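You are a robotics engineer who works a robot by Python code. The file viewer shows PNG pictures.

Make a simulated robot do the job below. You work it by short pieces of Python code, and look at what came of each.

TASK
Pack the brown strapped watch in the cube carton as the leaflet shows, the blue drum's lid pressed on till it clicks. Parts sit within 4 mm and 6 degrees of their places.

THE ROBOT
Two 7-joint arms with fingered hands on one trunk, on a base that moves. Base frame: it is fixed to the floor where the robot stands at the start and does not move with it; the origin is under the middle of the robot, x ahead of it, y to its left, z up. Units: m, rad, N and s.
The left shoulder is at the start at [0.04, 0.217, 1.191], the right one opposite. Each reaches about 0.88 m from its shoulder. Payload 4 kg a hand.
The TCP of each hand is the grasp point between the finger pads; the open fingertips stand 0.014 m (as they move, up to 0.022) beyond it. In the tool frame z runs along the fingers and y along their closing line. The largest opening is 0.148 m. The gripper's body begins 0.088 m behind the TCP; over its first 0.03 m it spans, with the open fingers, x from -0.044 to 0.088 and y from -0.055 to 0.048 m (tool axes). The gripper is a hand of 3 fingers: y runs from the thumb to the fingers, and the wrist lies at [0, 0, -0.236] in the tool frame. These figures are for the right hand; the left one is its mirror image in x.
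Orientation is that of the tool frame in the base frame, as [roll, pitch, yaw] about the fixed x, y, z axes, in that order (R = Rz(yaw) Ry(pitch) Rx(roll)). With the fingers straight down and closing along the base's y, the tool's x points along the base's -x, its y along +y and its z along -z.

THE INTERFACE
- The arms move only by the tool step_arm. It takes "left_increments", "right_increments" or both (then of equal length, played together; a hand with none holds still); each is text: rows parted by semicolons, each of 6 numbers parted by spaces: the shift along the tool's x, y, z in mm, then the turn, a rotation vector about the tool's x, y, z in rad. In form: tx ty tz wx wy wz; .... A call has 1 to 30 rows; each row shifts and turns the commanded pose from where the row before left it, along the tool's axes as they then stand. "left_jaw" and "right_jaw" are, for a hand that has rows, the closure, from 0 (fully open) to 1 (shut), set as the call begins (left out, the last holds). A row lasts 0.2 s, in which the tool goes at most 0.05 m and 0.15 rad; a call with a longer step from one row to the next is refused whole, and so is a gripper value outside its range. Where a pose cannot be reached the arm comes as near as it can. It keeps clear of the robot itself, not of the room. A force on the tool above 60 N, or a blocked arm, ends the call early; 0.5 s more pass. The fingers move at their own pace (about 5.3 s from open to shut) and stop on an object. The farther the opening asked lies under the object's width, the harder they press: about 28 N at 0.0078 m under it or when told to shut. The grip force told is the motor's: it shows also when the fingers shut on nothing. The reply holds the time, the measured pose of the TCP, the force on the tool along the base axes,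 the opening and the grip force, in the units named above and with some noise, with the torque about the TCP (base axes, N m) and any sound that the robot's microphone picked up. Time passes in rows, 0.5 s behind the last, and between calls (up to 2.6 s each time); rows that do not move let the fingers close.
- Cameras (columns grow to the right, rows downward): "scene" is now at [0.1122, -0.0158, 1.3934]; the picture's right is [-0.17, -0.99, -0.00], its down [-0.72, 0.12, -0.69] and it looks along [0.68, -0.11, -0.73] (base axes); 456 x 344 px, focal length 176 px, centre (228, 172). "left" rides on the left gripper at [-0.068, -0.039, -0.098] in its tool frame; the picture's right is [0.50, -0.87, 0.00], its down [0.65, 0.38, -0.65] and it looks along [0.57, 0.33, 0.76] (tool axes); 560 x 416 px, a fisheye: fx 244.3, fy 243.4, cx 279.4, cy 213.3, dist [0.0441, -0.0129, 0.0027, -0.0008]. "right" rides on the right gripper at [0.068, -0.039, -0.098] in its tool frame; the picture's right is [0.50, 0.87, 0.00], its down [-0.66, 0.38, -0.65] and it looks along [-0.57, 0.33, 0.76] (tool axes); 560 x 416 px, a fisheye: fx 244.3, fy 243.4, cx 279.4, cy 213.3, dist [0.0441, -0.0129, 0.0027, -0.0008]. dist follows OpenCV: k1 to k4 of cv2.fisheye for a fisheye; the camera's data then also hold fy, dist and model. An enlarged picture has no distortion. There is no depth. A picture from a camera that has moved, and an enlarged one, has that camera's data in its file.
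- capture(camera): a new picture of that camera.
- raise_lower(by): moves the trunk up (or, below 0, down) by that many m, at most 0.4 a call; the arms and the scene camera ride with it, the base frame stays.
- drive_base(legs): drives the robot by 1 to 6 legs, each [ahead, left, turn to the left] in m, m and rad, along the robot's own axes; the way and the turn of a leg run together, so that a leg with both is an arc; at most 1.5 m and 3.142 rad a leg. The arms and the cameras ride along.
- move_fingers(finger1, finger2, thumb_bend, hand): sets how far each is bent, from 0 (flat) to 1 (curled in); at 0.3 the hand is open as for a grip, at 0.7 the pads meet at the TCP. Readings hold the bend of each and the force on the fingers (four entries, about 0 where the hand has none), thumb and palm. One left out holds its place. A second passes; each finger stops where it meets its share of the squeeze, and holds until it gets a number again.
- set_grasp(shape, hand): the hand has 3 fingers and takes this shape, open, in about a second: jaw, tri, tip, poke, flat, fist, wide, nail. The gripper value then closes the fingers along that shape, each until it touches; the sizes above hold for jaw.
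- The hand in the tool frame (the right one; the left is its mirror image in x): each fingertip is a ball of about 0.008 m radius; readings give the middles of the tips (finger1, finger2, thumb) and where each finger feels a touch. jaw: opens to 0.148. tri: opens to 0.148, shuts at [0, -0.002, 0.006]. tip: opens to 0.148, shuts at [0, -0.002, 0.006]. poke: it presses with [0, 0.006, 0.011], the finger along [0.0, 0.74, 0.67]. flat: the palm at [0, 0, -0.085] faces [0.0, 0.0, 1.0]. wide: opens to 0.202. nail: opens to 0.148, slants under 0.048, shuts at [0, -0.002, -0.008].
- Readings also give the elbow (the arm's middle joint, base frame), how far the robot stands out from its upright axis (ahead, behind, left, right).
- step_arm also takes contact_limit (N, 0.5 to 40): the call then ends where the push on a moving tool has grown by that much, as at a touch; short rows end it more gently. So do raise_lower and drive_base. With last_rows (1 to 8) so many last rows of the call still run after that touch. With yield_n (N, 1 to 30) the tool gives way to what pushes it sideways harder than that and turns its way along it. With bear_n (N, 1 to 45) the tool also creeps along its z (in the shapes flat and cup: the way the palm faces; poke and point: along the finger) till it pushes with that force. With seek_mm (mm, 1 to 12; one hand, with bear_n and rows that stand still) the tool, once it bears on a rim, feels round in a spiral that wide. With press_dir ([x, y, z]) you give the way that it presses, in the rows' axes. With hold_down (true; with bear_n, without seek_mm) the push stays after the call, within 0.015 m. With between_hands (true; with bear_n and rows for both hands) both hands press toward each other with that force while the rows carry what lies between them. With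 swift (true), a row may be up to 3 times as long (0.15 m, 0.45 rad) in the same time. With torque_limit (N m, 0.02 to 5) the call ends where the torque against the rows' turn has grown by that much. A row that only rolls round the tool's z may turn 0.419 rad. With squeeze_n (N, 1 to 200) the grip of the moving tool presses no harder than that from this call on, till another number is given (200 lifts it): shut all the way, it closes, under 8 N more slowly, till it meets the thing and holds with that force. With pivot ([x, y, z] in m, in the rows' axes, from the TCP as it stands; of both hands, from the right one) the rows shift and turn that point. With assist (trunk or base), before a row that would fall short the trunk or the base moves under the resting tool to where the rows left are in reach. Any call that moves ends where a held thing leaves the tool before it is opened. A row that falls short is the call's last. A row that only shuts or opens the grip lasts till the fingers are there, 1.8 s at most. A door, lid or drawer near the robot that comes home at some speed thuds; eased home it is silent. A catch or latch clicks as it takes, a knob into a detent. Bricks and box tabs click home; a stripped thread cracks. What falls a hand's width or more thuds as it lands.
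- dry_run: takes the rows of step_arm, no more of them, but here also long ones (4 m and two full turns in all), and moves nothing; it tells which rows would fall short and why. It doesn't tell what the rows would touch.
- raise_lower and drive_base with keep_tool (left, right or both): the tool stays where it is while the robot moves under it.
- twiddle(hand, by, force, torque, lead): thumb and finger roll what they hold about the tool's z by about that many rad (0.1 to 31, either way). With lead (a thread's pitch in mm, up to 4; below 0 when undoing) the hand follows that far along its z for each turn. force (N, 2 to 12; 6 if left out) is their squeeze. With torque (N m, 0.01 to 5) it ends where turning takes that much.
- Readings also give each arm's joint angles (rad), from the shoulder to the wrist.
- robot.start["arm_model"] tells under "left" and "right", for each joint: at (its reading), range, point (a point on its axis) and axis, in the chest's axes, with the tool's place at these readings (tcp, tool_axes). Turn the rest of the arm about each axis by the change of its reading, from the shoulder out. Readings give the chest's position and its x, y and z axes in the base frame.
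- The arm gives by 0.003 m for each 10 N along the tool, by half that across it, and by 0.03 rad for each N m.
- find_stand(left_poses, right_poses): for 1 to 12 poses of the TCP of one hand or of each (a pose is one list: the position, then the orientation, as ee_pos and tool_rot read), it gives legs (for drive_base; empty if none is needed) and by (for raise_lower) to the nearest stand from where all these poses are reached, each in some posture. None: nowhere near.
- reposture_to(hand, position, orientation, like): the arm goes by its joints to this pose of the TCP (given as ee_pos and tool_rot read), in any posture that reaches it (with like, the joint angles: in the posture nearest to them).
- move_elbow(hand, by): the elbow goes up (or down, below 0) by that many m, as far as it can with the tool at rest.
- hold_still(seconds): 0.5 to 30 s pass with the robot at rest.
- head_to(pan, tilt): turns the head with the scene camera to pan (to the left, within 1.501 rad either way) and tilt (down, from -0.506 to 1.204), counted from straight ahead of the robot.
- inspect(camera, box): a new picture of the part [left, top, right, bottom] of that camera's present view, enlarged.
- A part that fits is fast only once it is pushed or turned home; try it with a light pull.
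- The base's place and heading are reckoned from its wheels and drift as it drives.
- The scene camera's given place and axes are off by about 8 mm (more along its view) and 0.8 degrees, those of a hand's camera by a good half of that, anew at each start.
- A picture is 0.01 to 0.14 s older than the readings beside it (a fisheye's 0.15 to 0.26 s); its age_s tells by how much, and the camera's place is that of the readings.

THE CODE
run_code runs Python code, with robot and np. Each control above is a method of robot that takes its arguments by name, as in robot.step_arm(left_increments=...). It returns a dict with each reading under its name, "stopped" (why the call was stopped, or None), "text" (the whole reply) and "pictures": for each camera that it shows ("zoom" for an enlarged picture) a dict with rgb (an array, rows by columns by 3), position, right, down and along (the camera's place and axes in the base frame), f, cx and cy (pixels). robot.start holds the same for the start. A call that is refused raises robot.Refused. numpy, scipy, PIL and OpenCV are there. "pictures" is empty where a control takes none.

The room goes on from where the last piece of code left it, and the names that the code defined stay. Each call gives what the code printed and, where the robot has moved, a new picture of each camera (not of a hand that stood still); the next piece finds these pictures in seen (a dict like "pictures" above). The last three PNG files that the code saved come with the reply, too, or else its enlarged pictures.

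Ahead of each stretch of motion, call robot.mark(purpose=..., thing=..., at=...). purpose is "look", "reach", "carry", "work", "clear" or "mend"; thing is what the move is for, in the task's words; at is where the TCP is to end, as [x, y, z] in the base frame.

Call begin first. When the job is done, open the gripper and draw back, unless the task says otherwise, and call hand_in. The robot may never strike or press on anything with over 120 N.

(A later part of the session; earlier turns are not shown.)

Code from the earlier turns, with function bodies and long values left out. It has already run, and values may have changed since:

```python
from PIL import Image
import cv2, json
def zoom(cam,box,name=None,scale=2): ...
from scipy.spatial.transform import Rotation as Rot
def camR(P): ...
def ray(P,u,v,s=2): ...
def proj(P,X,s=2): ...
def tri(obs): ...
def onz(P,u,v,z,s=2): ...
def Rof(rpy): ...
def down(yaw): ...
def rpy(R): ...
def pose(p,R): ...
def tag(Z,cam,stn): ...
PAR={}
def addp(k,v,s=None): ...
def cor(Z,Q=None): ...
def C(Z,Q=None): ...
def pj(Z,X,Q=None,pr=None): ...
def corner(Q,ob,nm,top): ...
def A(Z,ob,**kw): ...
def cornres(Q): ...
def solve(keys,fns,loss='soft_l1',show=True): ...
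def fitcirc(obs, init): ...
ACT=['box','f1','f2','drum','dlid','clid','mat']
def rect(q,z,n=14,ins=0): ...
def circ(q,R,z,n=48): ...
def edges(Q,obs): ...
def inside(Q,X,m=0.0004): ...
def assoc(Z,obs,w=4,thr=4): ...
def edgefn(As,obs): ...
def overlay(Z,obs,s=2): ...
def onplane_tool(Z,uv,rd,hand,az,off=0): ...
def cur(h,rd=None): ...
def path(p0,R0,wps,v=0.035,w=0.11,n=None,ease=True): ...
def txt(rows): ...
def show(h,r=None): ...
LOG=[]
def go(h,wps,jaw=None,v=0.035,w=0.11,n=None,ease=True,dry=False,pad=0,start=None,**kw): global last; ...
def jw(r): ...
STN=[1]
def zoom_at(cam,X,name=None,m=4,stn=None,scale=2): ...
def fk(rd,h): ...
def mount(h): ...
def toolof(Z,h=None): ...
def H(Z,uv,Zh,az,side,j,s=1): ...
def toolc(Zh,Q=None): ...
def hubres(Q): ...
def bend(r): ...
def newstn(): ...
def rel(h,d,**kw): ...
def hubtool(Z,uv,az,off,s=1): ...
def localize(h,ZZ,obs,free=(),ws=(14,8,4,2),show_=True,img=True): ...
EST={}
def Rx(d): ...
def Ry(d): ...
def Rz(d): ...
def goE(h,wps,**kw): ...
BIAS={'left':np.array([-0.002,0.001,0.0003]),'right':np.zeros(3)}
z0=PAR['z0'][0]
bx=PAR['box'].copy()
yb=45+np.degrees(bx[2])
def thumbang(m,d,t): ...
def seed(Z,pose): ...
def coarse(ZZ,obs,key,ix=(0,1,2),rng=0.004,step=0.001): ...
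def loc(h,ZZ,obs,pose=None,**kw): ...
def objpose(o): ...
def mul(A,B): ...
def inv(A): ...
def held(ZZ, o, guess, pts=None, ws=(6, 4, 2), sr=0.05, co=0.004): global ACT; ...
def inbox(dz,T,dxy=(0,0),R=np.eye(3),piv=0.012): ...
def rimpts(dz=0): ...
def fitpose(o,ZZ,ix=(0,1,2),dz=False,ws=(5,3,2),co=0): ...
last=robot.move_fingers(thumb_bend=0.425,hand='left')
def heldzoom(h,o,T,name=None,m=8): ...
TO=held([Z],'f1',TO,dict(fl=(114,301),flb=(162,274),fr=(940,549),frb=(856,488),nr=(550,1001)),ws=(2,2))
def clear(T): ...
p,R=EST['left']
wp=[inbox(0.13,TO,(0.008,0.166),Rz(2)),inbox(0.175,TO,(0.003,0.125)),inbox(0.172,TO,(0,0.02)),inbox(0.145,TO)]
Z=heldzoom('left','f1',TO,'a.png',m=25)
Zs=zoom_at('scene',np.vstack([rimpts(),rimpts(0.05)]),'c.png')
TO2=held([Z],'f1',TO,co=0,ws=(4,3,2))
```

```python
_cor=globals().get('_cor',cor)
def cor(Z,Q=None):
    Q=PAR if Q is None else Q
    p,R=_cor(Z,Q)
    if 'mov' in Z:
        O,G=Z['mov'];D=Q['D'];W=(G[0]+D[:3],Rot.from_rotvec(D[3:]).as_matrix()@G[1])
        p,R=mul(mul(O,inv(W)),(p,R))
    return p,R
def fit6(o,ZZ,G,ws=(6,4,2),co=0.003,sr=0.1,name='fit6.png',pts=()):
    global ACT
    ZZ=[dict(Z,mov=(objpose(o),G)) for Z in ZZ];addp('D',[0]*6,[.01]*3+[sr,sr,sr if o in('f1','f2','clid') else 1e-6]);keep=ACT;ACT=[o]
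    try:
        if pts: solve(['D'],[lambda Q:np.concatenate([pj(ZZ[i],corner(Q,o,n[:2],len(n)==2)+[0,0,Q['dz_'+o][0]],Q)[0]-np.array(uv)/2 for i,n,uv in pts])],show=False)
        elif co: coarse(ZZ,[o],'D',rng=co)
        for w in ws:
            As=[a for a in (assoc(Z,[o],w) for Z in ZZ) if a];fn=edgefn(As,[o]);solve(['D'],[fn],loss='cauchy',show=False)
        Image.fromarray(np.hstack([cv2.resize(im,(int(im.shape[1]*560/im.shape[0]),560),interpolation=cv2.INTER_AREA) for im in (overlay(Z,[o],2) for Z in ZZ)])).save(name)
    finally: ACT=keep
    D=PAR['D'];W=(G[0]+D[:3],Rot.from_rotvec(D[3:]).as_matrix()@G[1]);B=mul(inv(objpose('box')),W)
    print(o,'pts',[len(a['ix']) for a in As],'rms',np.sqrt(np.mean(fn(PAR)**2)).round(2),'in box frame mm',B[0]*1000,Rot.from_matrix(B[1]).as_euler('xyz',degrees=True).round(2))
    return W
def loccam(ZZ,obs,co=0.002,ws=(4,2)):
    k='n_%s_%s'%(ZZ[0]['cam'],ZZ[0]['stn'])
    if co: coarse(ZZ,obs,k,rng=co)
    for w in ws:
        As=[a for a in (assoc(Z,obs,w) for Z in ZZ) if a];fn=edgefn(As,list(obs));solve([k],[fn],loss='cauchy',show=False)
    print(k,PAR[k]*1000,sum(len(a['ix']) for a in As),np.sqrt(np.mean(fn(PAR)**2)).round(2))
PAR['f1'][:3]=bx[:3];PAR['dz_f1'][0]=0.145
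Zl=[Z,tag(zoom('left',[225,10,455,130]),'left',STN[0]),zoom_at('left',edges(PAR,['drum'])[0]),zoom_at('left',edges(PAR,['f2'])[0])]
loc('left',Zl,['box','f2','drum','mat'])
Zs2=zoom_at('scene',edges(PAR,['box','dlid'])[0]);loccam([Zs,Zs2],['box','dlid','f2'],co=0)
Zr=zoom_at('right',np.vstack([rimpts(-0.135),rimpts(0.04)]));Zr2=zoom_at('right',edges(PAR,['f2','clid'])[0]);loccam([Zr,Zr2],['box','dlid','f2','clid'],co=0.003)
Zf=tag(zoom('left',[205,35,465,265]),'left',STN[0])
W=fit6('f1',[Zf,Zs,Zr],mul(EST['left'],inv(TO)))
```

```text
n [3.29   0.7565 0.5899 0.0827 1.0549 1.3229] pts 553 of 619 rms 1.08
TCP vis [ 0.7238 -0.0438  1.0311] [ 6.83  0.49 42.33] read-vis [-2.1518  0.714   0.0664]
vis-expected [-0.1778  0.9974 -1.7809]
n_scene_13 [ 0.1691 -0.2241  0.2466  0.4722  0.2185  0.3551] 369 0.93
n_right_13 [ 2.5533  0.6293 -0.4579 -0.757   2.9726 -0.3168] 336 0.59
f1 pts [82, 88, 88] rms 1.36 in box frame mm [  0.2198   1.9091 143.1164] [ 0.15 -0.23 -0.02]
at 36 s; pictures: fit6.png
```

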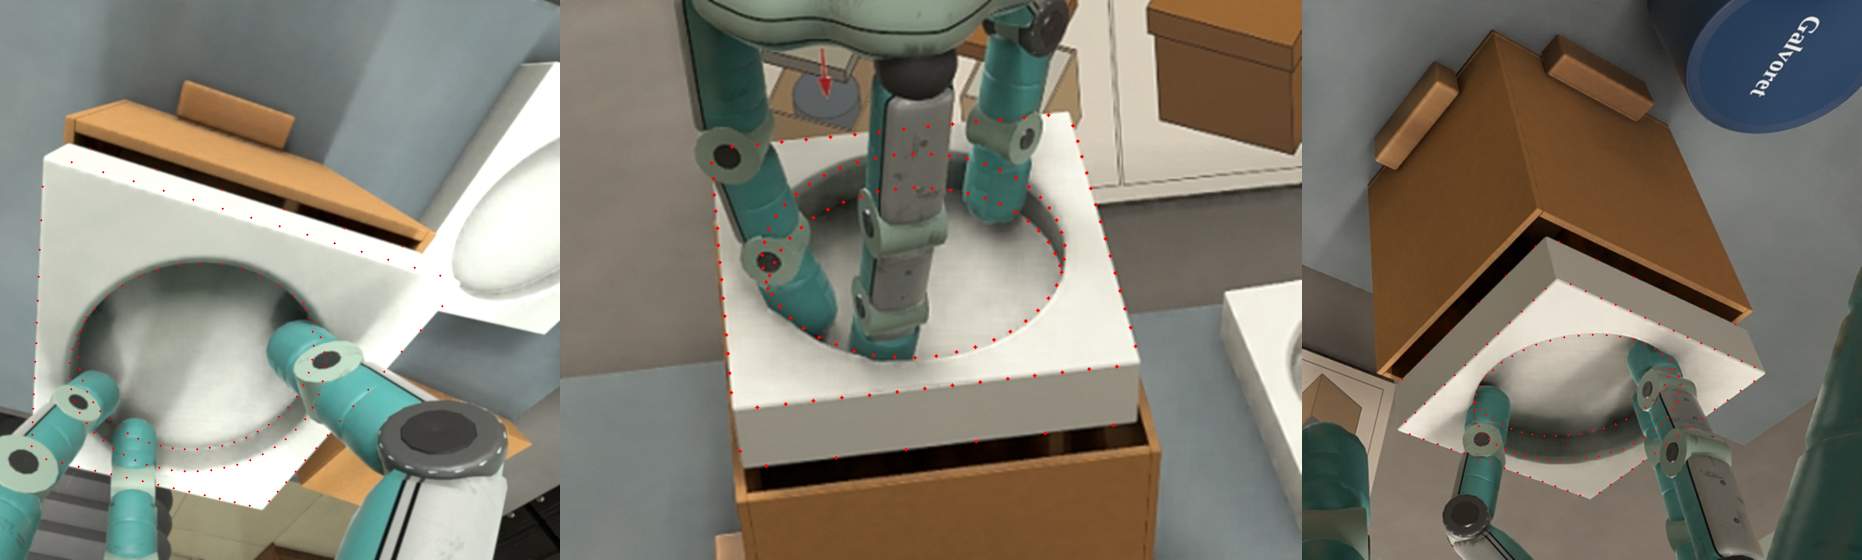

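```python
TO=mul(inv(W),EST['left'])
def Rd(a): return Rot.from_rotvec(np.array([1,1,0])/np.sqrt(2)*np.radians(a)).as_matrix()
def seq(h,poses,jaw=None,pad=0,**kw):
    global last
    P=[EST[h]]+list(poses)
    rows=np.array([np.concatenate([P[i][1].T@(P[i+1][0]-P[i][0])*1000,Rot.from_matrix(P[i][1].T@P[i+1][1]).as_rotvec()]) for i in range(len(poses))]+[np.zeros(6)]*pad)
    a={h+'_increments':txt(rows)}
    if jaw is not None: a[h+'_jaw']=float(jaw)
    last=robot.step_arm(**a,**kw);LOG.append(last);show(h)
    EST[h]=P[-1] if last['stopped'] is None else (cur(h)[0]-BIAS[h],cur(h)[1])
ps=[inbox(z,TO) for z in (0.141,0.138,0.135,0.131,0.126)]+[inbox(z,TO,R=Rd(4*np.clip((0.10-z)/0.07,0,1))) for z in np.linspace(0.12,0.008,23)]
seq('left',ps,contact_limit=4)
print(mul(inv(objpose('box')),mul(EST['left'],inv(TO)))[0])
newstn();Zs=zoom_at('scene',np.vstack([rimpts(),rimpts(0.05)]),'c.png')
```

```text
left t 42.2 stop: None pos [ 0.7248 -0.0467  0.8988] tilt/yaw [10.63  0.69 42.26] F [-0.1, -0.3, 0.2] M [-0.03, -0.03, 0.01] w 0.0532 grip 4.4 bend [0.63, 0.62, 0.41] ff [3.4, 1.2, 0.0, 0.1, 4.6, 0.1] tips [[-0.011, 0.0066, 0.0123], [0.0125, 0.0048, 0.0139], [-0.0001, -0.0601, 0.0047]]
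   left_touch [[-0.0164, 0.0153, 0.0162], [0.0168, 0.0129, 0.0167], [0.0029, -0.0685, 0.0024]]
   left joints allow a turn about the tool's z of [2.793, -3.665]
[-0.0006  0.0006  0.008 ]
at 42 s; pictures: scene, left, c.png
```

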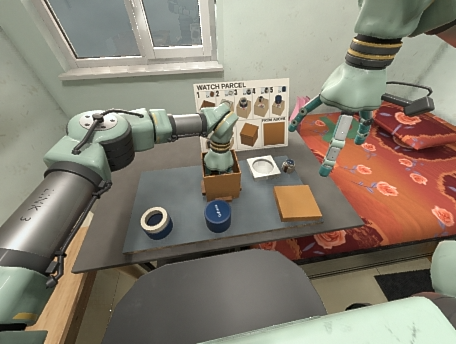

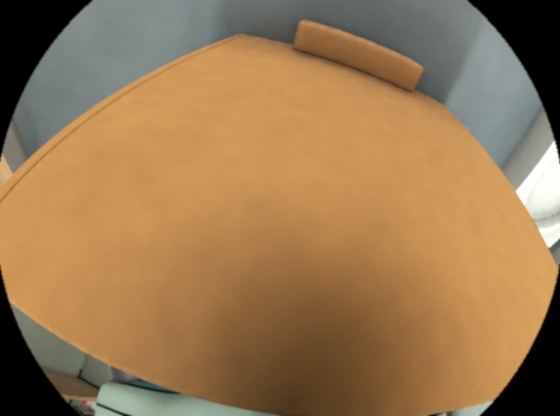

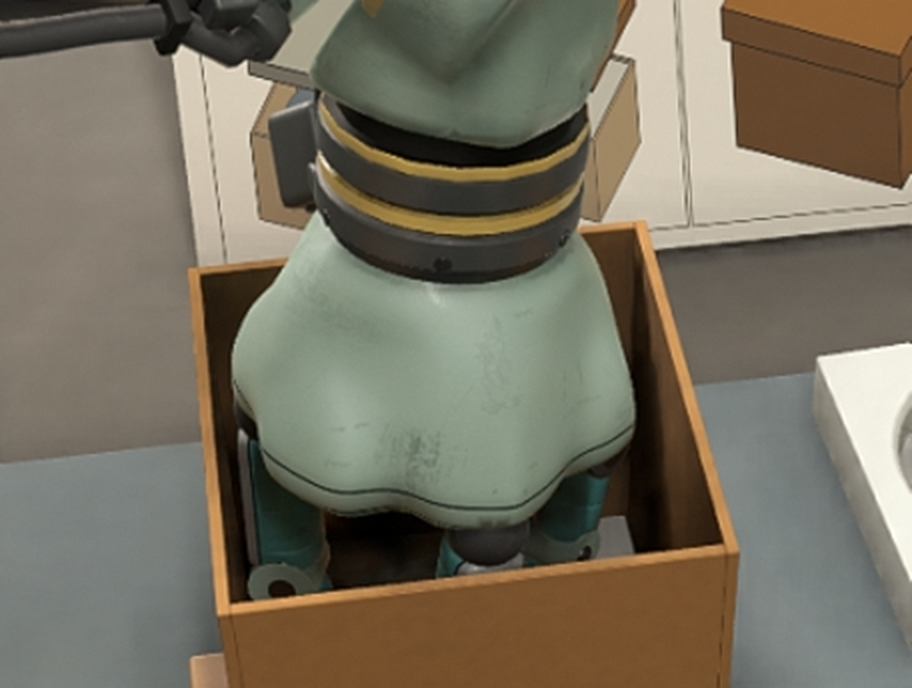

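```python
robot.mark(purpose='clear',thing='lower foam insert',at=[0.725,-0.04,1.05])
last=robot.move_fingers(thumb_bend=0.53,hand='left');show('left')
def about(T,c,W): return c+W@(T[0]-c),W@T[1]
T=EST['left'];c=T[0]+T[1]@np.array([0,0,-0.095]);T1=about(T,c,Rd(-3.8))
goE('left',[(T1[0]+[0,0,0.001],T1[1]),(T1[0]+[0,0,0.03],T1[1]),(T1[0]+[0.002,-0.002,0.12],T1[1]),(T1[0]+[0.0,0.004,0.16],down(yb)@Rx(-4))],v=0.018,w=0.025,pad=1)
newstn();Zl=[zoom_at('left',np.vstack([rimpts(),rimpts(-0.135)]),'a.png'),zoom_at('left',edges(PAR,['drum'])[0],'b.png'),zoom_at('left',edges(PAR,['f2'])[0])]
PAR['dz_f1'][0]=0.003;loc('left',Zl,['box','f2','drum','mat'])
```

```text
left t 43.5 stop: None pos [ 0.7248 -0.047   0.8987] tilt/yaw [10.58  0.8  42.32] F [0.2, -1.3, -0.6] M [0.01, 0.01, 0.01] w 0.0447 grip 0.7 bend [0.61, 0.62, 0.4] ff [1.7, 0.6, 0.0, 0.0, 0.0, 0.0] tips [[-0.0132, 0.0097, 0.0133], [0.013, 0.0073, 0.0145], [-0.0001, -0.0479, 0.0055]]
   left_mean force [0.31, -1.02, 0.09]
   left_touch [[-0.0179, 0.0177, 0.0157], [0.0195, 0.0039, 0.0232], None]
   right_mean force [-0.16, 0.03, -0.02]
left t 44.4 stop: stopped in row 4 (left hand): the held thing left the tool; the commanded pose is now the measured one pos [ 0.7267 -0.051   0.8982] tilt/yaw [ 7.77  0.46 42.43] F [0.2, 0.2, -0.7] M [0.01, -0.02, 0.06] w 0.0478 grip 0.1 bend [0.6, 0.61, 0.4] ff [0.0, 0.0, 0.0, 0.0, 0.0, 0.0] tips [[-0.0144, 0.0124, 0.0151], [0.0139, 0.0064, 0.0148], [-0.0001, -0.0479, 0.0055]]
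   left joints allow a turn about the tool's z of [2.793, -3.491]
   stopped in row 4 (left hand) the held thing left the tool; the commanded pose is now the measured one
n [ 2.909  -1.9293 -3.561   8.1876  7.585  -2.7414] pts 105 of 250 rms 1.15
TCP vis [ 0.729  -0.0507  0.8955] [ 8.36  0.65 42.24] read-vis [-2.3297 -0.2802  2.7429]
vis-expected [ 0.1778  0.9942 -2.6765]
at 44 s; pictures: scene, left, a.png, b.png, loc.png
```

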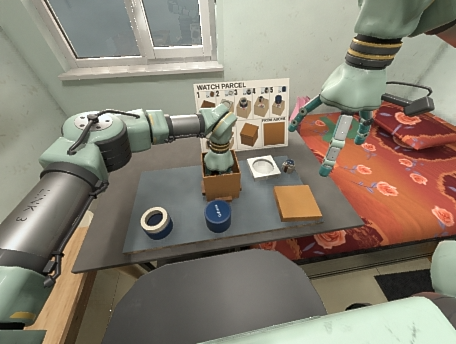

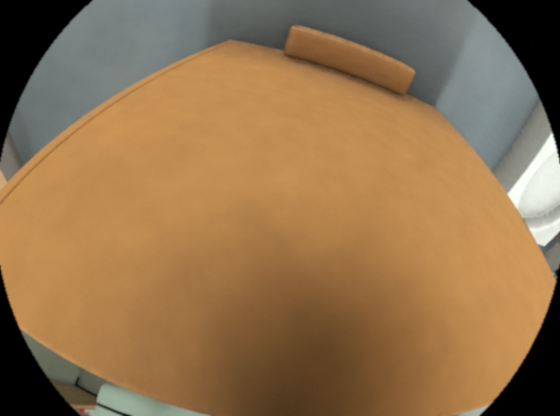

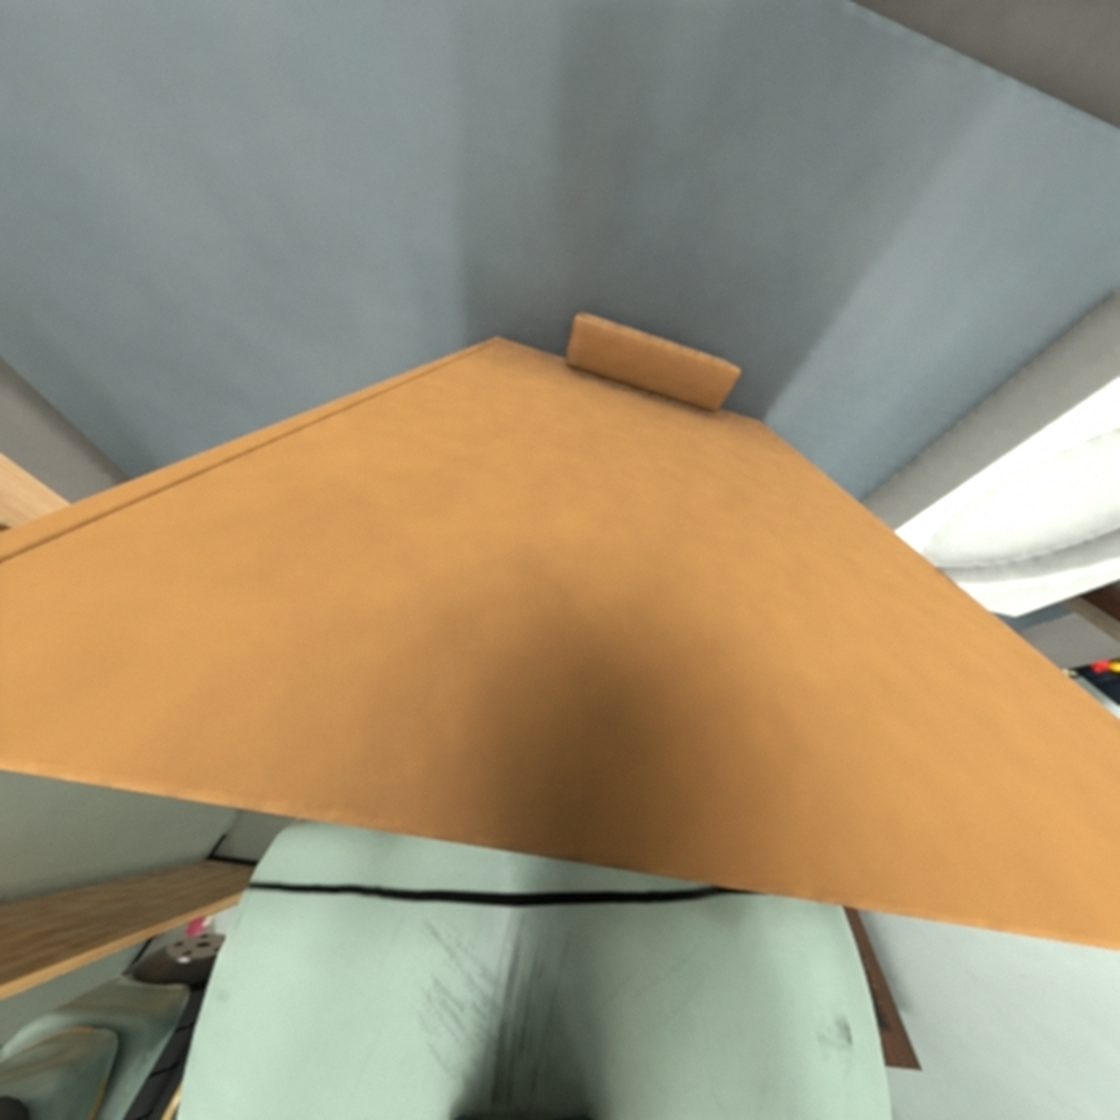

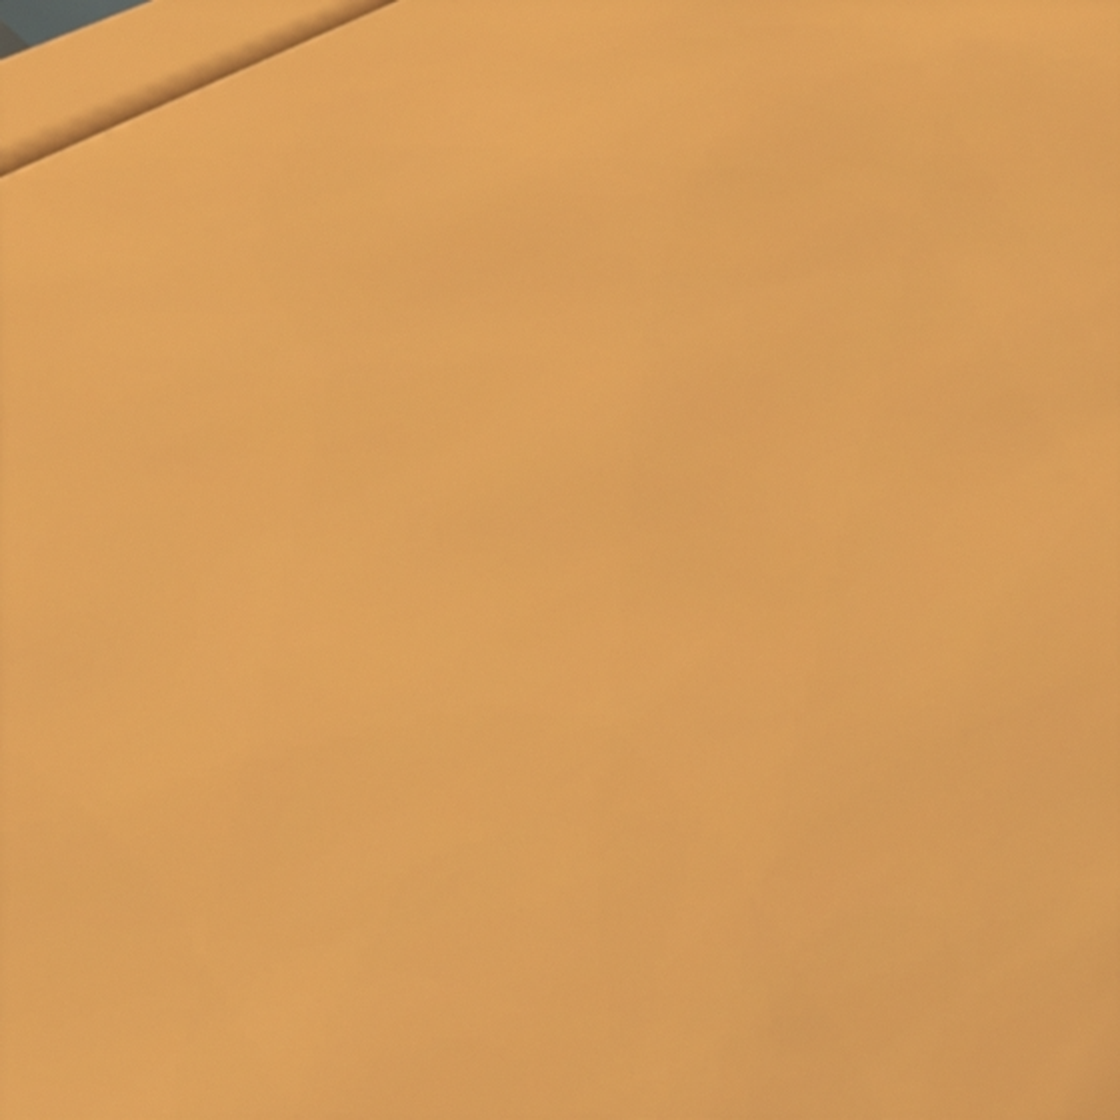

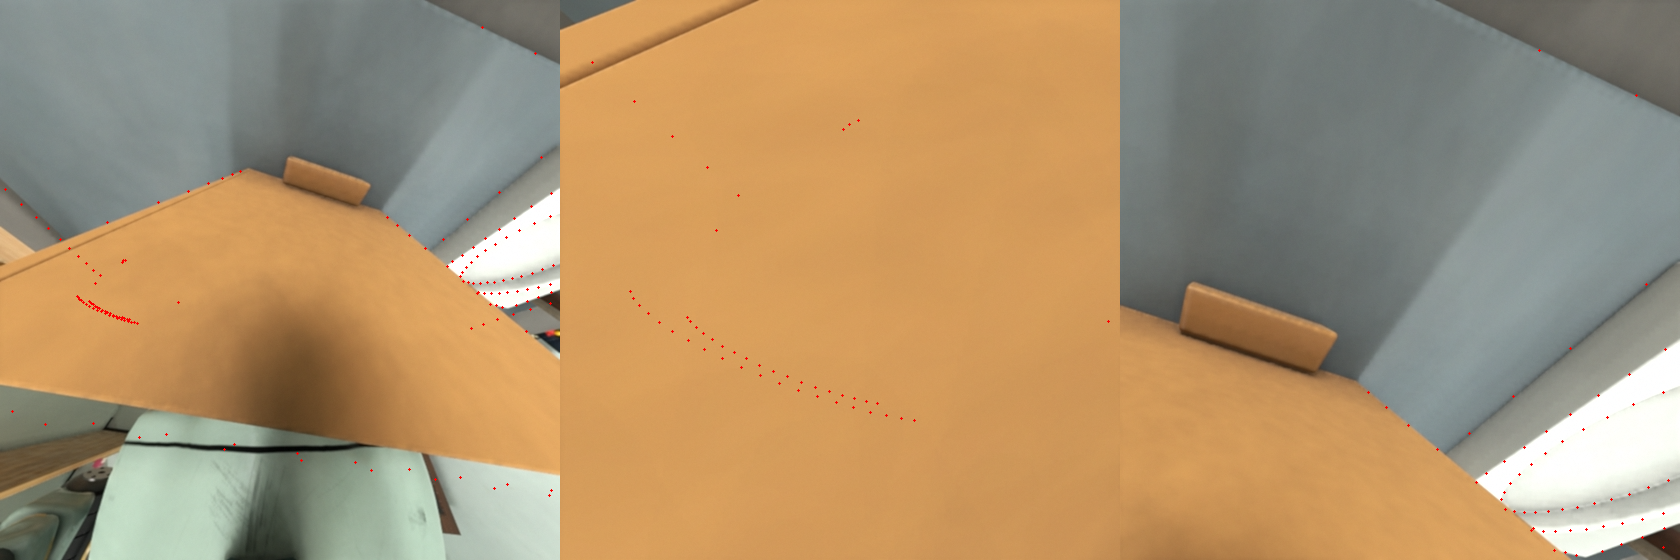

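```python
BIAS['left']=np.array([-0.0022,0.0005,0.0]);EST['left']=(cur('left')[0]-BIAS['left'],cur('left')[1]);T1=EST['left']
goE('left',[(T1[0]+[0.001,0,0.11],T1[1]),(T1[0]+[-0.002,0.006,0.155],down(yb)@Rx(-3))],v=0.02,pad=1)
newstn();Zl=[zoom_at('left',np.vstack([rimpts(),rimpts(-0.135)]),'a.png'),zoom_at('left',edges(PAR,['drum'])[0],'b.png'),zoom_at('left',edges(PAR,['f2'])[0])]
if last['stopped'] is None: loc('left',Zl,['box','f2','drum','mat'])
```

```text
left t 46.7 stop: None pos [ 0.7261 -0.0435  1.0538] tilt/yaw [ 2.9   0.29 43.69] F [0.5, -0.6, 0.1] M [-0.01, 0.01, 0.01] w 0.0478 grip 0.2 bend [0.6, 0.61, 0.41] ff [0.0, 0.0, 0.0, 0.1, 0.0, 0.0] tips [[-0.0144, 0.0124, 0.0151], [0.0139, 0.0064, 0.0148], [-0.0001, -0.0479, 0.0055]]
   left joints allow a turn about the tool's z of [2.793, -3.665]
n [ 2.3371 -3.7436 -4.4565  7.3529 -2.0144 -3.1344] pts 431 of 494 rms 1.12
TCP vis [ 0.7273 -0.0459  1.0495] [ 3.26 -0.1  43.68] read-vis [-1.1774  2.3832  4.2879]
vis-expected [ 0.3774 -0.3832 -3.6879]
at 47 s; pictures: scene, left, a.png, b.png, loc.png
```

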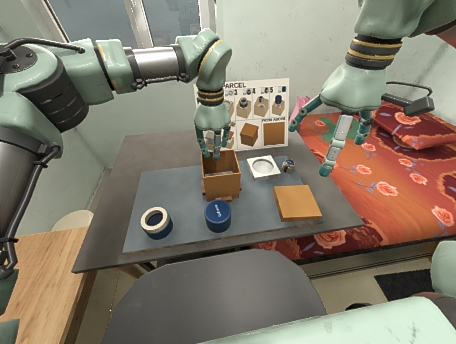

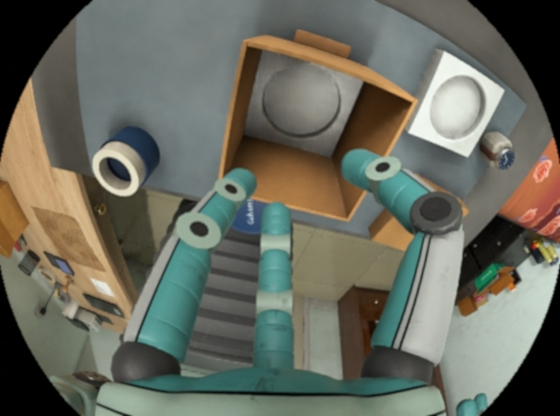

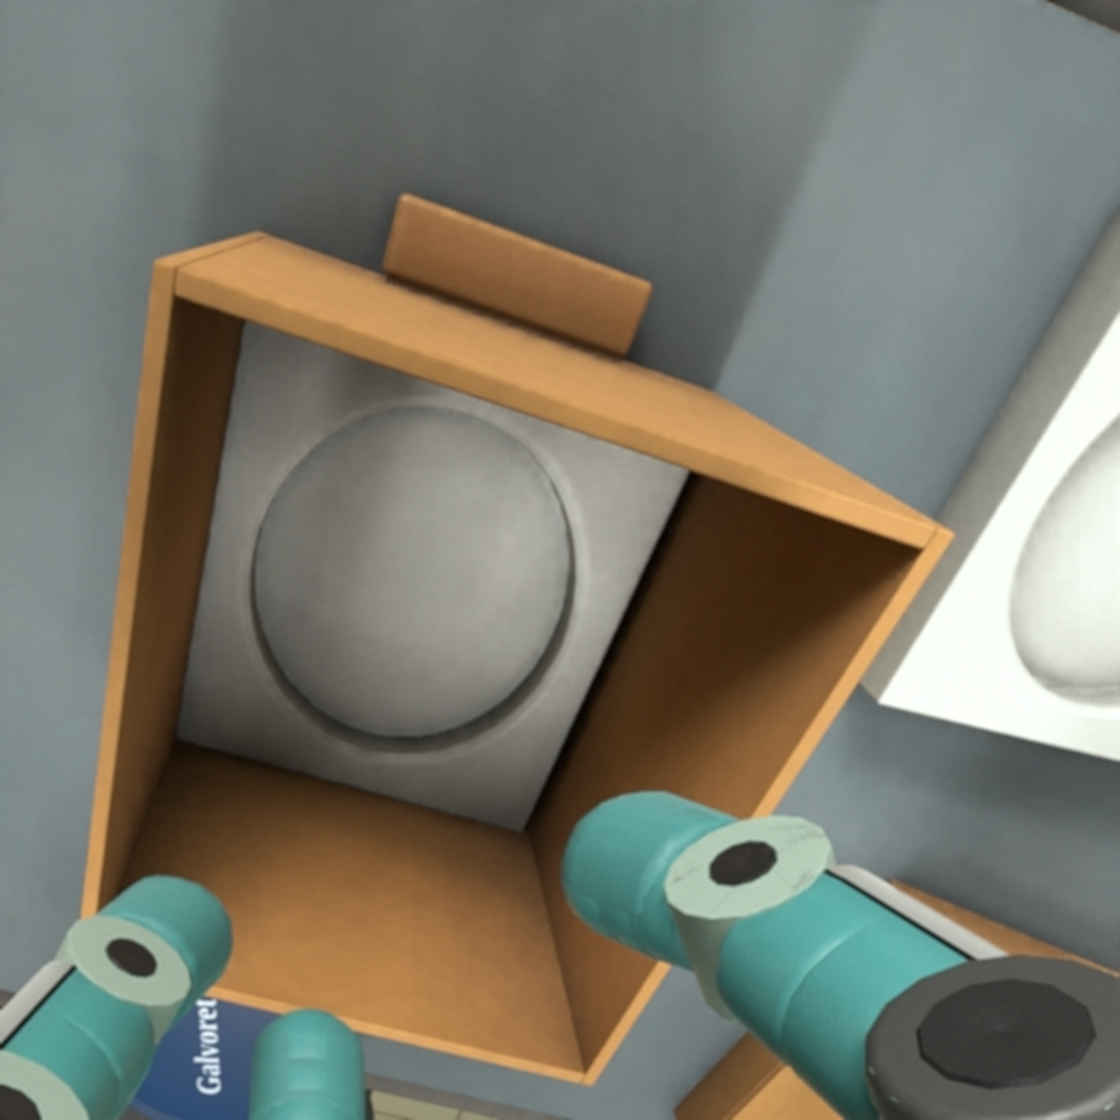

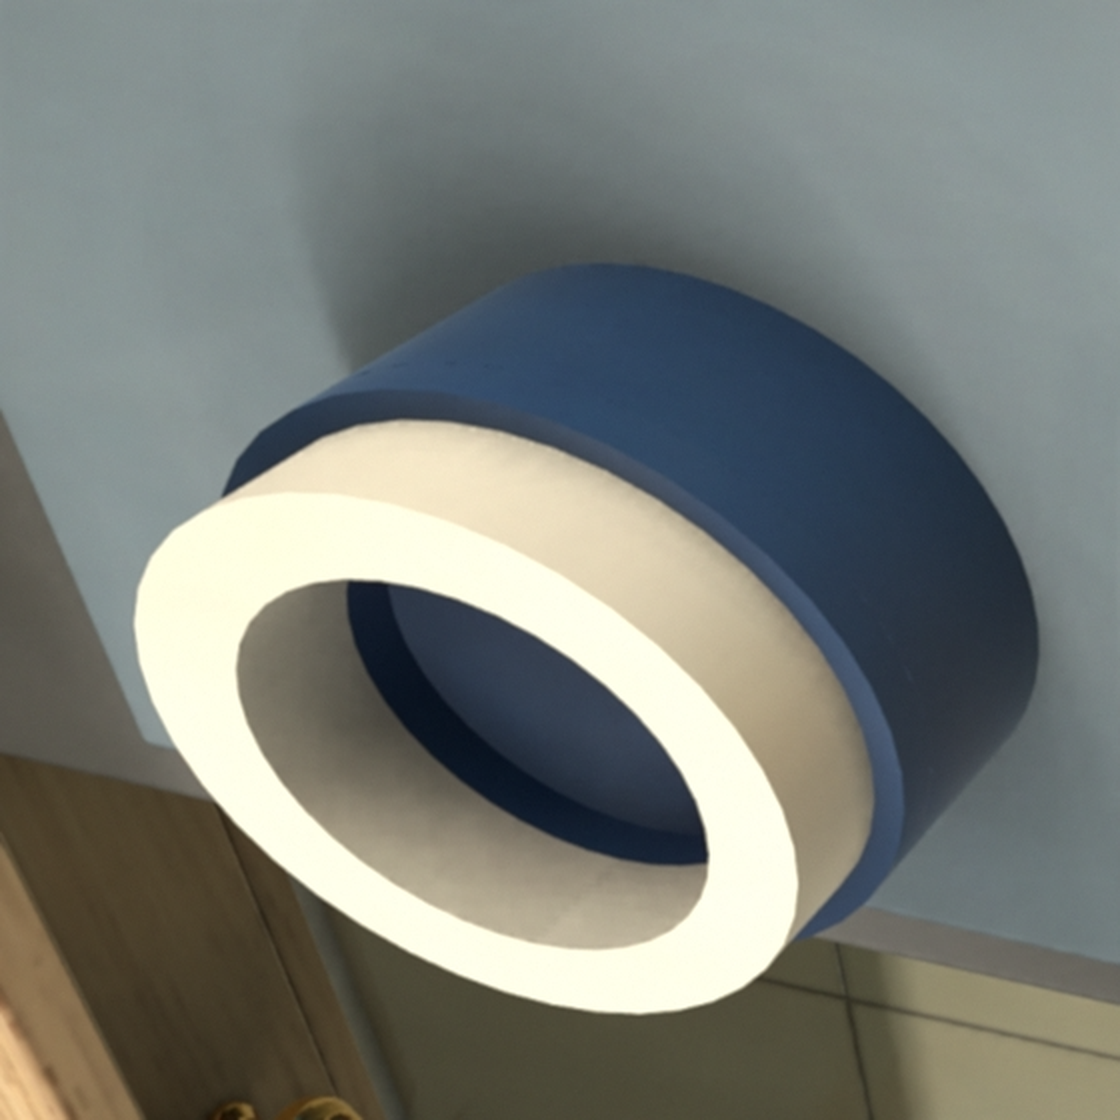

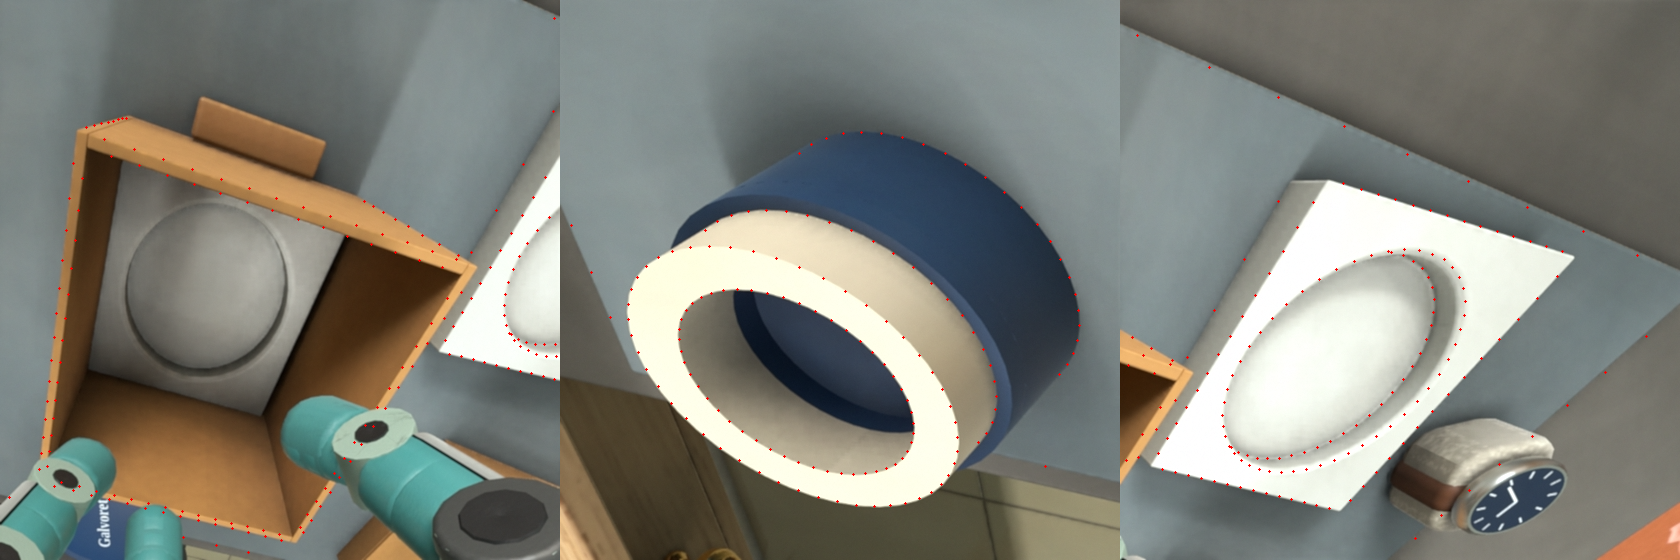

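```python
def checkbox(extra=(),stat=('dlid','f2','clid','mat'),right=True):
    Zs=zoom_at('scene',np.vstack([rimpts(),rimpts(-0.135)]));ZS_=[Zs]+[zoom_at('scene',edges(PAR,[o])[0]) for o in stat];loccam(ZS_,list(stat),co=0)
    L=[Zs]
    if right:
        Zr=zoom_at('right',np.vstack([rimpts(-0.135),rimpts(0.0)]));ZR_=[Zr]+[zoom_at('right',edges(PAR,[o])[0]) for o in stat if o!='mat'];loccam(ZR_,list(stat),co=0.003);L+=[Zr]
    fitpose('box',L+list(extra),ws=(4,2));return L
print(bx);L=checkbox()
loc('left',Zl,['box','f2','drum','mat'])
W=fit6('f1',[Zl[0]],objpose('f1'))
Zd=Zl[1];c=PAR['drum'][:2]
for uv in [(388,590),(450,705),(560,790),(690,835)]:
    zs=np.linspace(0.01,0.05,401);print(zs[np.argmin([abs(np.hypot(*(onz(C(Zd),*uv,z0+z)[:2]-c))-0.0268) for z in zs])])
```

```text
[ 0.7407 -0.0632 -0.0177  0.1178  0.1179  0.1348  0.0029]
n_scene_16 [ 0.3488 -0.3595  0.138   0.4782  0.3102  0.9481] 722 0.78
n_right_16 [ 2.0471  1.0381 -1.0823  0.2002  0.8858  0.0986] 311 0.99
box [ 0.7407 -0.0624 -0.0182  0.1178  0.1179  0.1348  0.0029] [0.] pts 248 rms 0.63
n [ 2.3799 -2.5079 -4.582   4.5612 -1.0994 -2.2371] pts 436 of 494 rms 0.89
TCP vis [ 0.7272 -0.045   1.0495] [ 3.18  0.05 43.73] read-vis [-1.1457  1.4862  4.2994]
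vis-expected [-0.0317  0.897  -0.0115]
f1 pts [125] rms 0.72 in box frame mm [-1.0883  1.3216  3.4483] [-0.29  0.5   0.13]
0.0345
0.0341
0.0337
0.0344
at 47 s; pictures: loc.png, fit6.png
```

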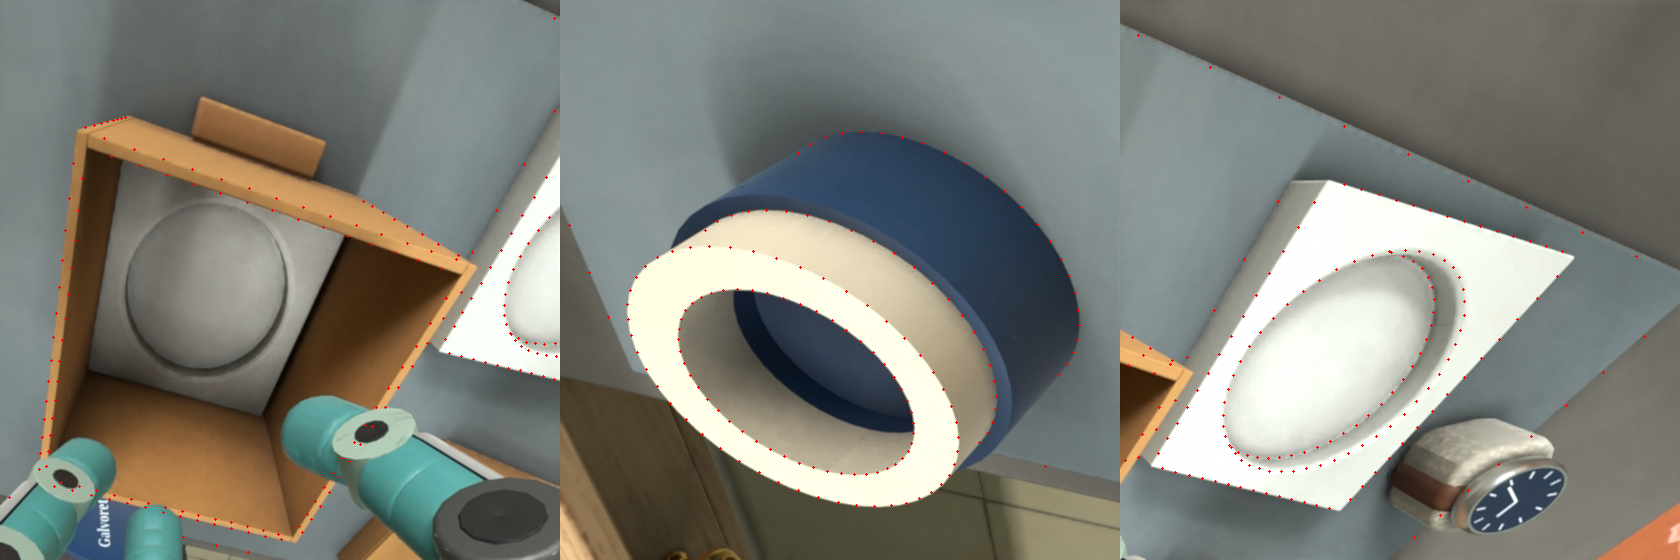

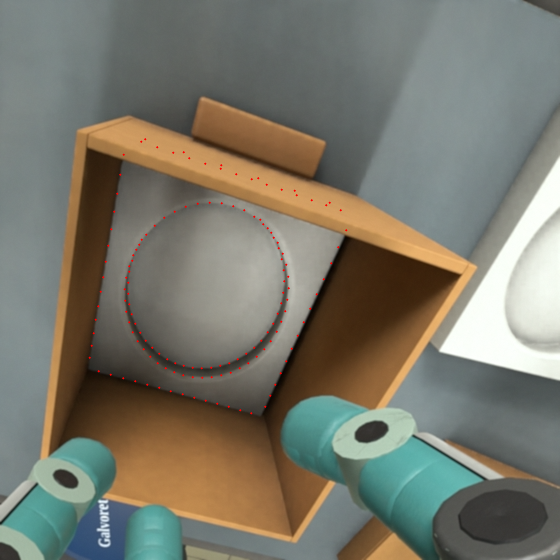

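```python
bx=PAR['box'].copy();yb=45+np.degrees(bx[2]);PAR['f1'][:3]=[W[0][0],W[0][1],bx[2]];REC=W[0][:2].copy()
EST['left']=(EST['left'][0]+[0,0.0005,0.003],EST['left'][1]);BIAS['left']=np.array([-0.0018,0.001,0.0])
dr=PAR['drum'].copy();Rg=down(yb);pg=np.array([dr[0],dr[1],z0+0.062-0.003])-Rg@np.array([0,0.0255,0])
robot.mark(purpose='reach',thing='blue drum',at=[float(a) for a in pg])
last=robot.set_grasp(shape='flat',hand='left');show('left')
last=robot.move_fingers(finger1=0.39,finger2=0.39,hand='left');show('left')
goE('left',[(pg+[0.02,-0.03,0.125],Rg),(pg+[0,0,0.08],Rg),(pg+[0,0,0.032],Rg)],v=0.028,pad=2,squeeze_n=14)
newstn();Zl=[zoom_at('left',edges(PAR,['drum'])[0],'a.png',m=30),tag(zoom('left',[335,60,530,330]),'left',STN[0])]
loc('left',Zl,['box','drum','mat','dlid'])
Zs=zoom_at('scene',np.vstack([edges(PAR,['drum'])[0],[dr[0],dr[1]+0.05,1.03],[dr[0],dr[1]-0.08,1.03]]),'c.png')
```

```text
left t 47.6 stop: None pos [ 0.7262 -0.043   1.0535] tilt/yaw [ 2.73  0.06 43.81] F [0.2, 1.0, 0.6] M [0.03, 0.01, 0.01] w 0.0 grip 0.0 bend [0.61, 0.61, 0.81] ff [0.0, 0.0, 0.0, 0.1, 0.0, 0.0] tips [[-0.0133, 0.0122, 0.0159], [0.0157, 0.0081, 0.0154], [-0.0003, 0.0334, -0.0099]]
left t 49.0 stop: None pos [ 0.7262 -0.0431  1.0534] tilt/yaw [ 2.73  0.06 43.81] F [0.3, -0.1, -0.1] M [0.0, -0.04, -0.02] w 0.0263 grip 0.0 bend [0.55, 0.54, 0.79] ff [0.0, 0.0, 0.0, 0.0, 0.0, 0.0] tips [[-0.0273, 0.0152, 0.0153], [0.0279, 0.0162, 0.0136], [0.0, 0.0338, -0.0109]]
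   left_mean force [0.09, 0.08, 0.1]
   right_mean force [0.01, 0.01, 0.11]
left t 52.3 stop: None pos [0.6302 0.1386 0.9482] tilt/yaw [-0.09 -0.11 44.21] F [0.5, 0.0, -0.1] M [0.01, 0.04, 0.0] w 0.0442 grip 0.1 bend [0.39, 0.39, 0.83] ff [0.0, 0.1, 0.0, 0.0, 0.0, 0.0] tips [[-0.056, 0.0326, 0.0062], [0.0561, 0.0327, 0.0055], [0.0, 0.0338, -0.0109]]
   left_mean force [0.12, -0.08, -0.15]
   right_mean force [-0.26, -0.16, -0.1]
   left joints allow a turn about the tool's z of [3.142, -3.491]
n [ 2.6897 -0.8191 -0.3362 -0.1529  0.4367  0.8327] pts 381 of 402 rms 0.61
TCP vis [0.6319 0.1384 0.9477] [-0.2   0.13 44.24] read-vis [-1.6722  0.2042  0.5137]
vis-expected [-0.5701  0.3938 -0.2919]
at 52 s; pictures: scene, left, a.png, loc.png, c.png
```

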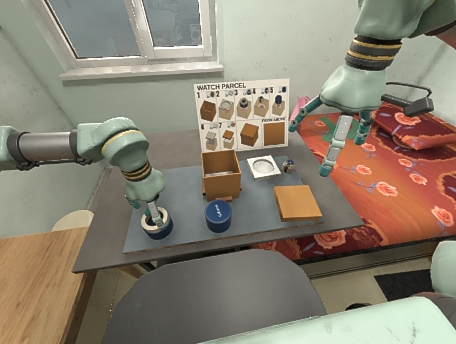

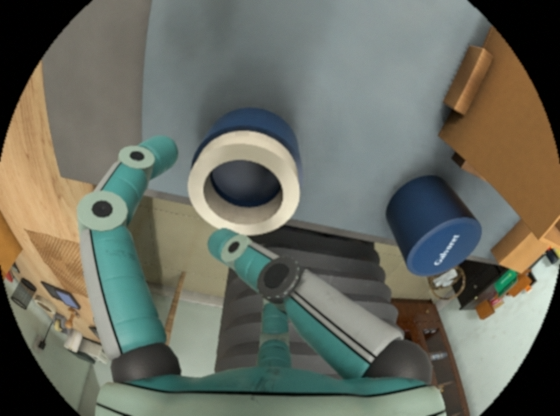

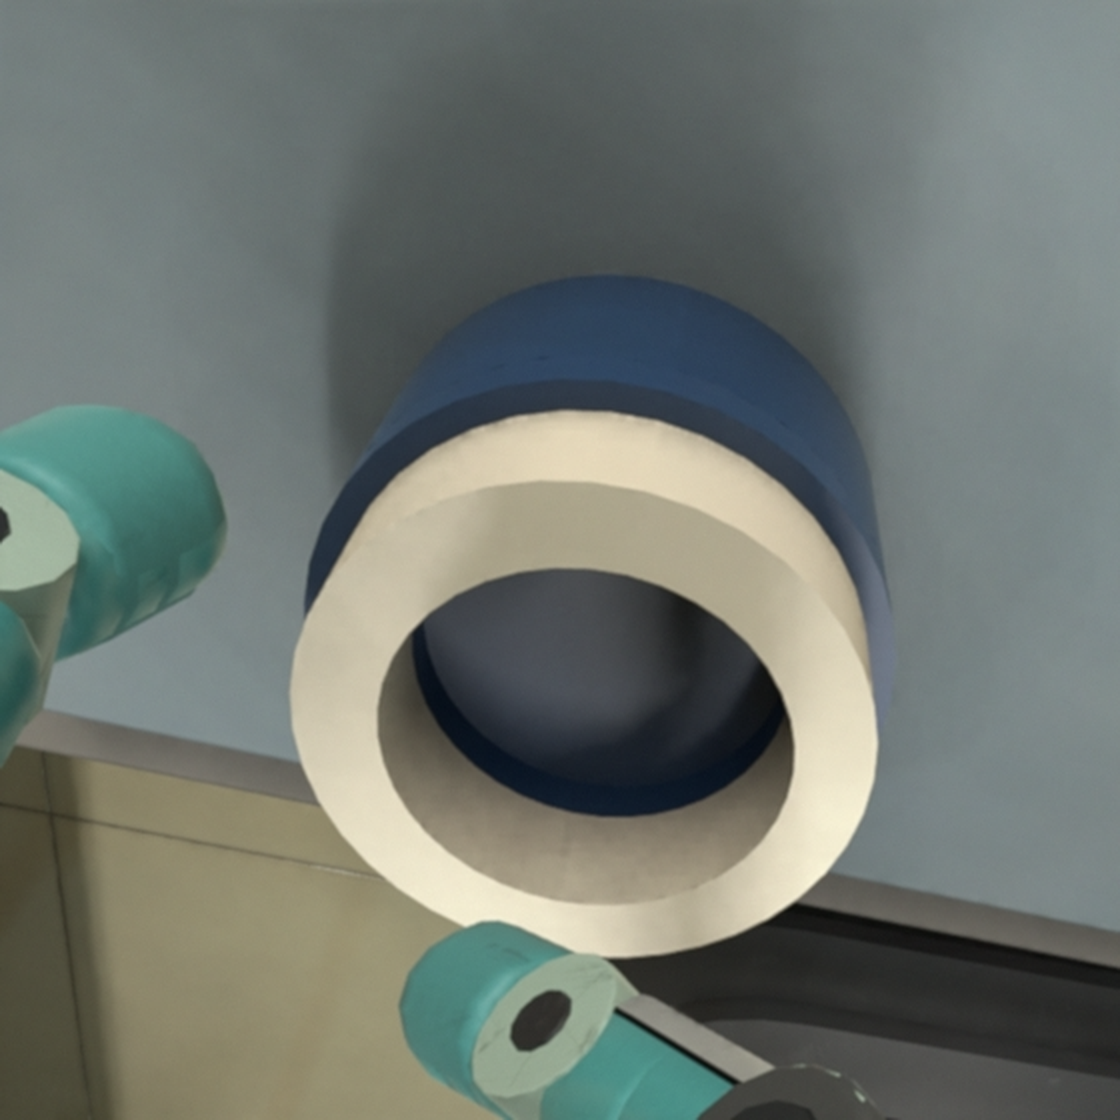

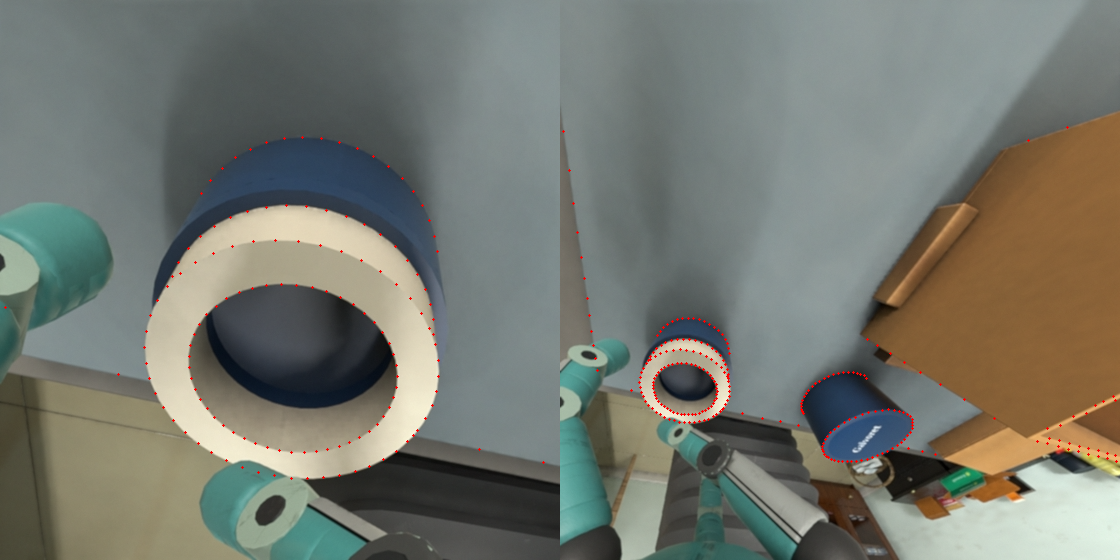

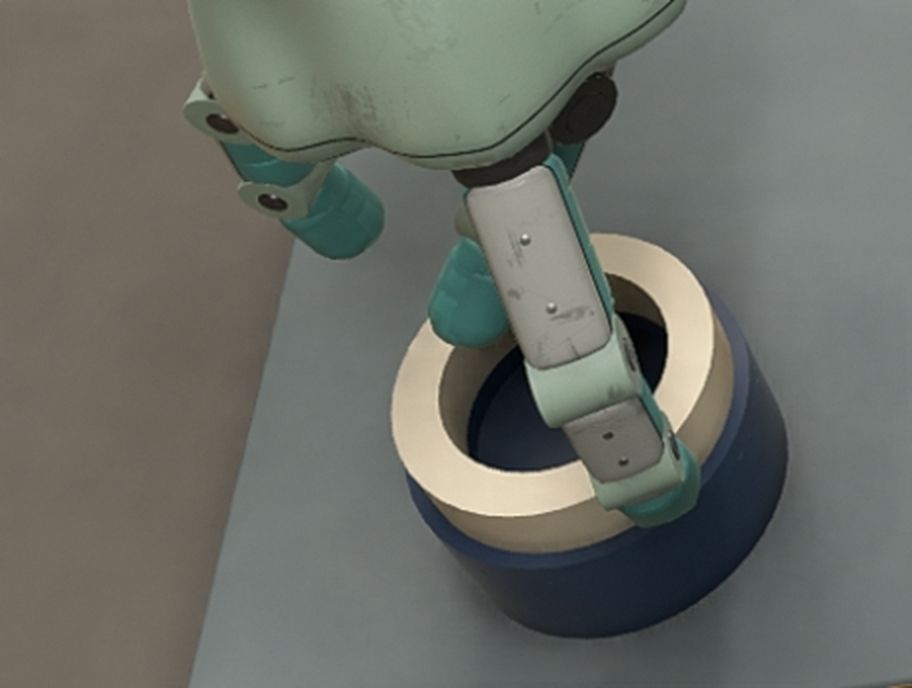

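```python
goE('left',[(pg,Rg)],n=5)
last=robot.move_fingers(finger1=0.54,finger2=0.54,hand='left');show('left')
```

```text
left t 53.8 stop: None pos [0.631  0.1379 0.9171] tilt/yaw [-0.09 -0.11 44.21] F [0.8, -0.1, -0.2] M [0.03, 0.01, 0.0] w 0.0442 grip 0.2 bend [0.39, 0.39, 0.83] ff [0.0, 0.1, 0.0, 0.0, 0.1, 0.1] tips [[-0.056, 0.0326, 0.0062], [0.0561, 0.0327, 0.0055], [0.0, 0.0338, -0.0109]]
   left joints allow a turn about the tool's z of [3.316, -3.491]
left t 54.8 stop: None pos [0.6308 0.1379 0.9171] tilt/yaw [-0.09 -0.11 44.21] F [-0.8, -0.6, 0.7] M [-0.01, 0.02, 0.0] w 0.0331 grip 5.9 bend [0.48, 0.48, 0.83] ff [5.4, 5.5, 0.1, 0.1, 0.0, 0.1] tips [[-0.0426, 0.0227, 0.007], [0.0429, 0.0219, 0.0071], [0.0, 0.0338, -0.0109]]
   left_mean force [-0.01, 0.12, -0.13]
   left_touch [[-0.0379, 0.021, 0.008], [0.0383, 0.0221, 0.0069], None]
   right_mean force [-0.08, 0.0, 0.13]
at 55 s; pictures: scene, left
```

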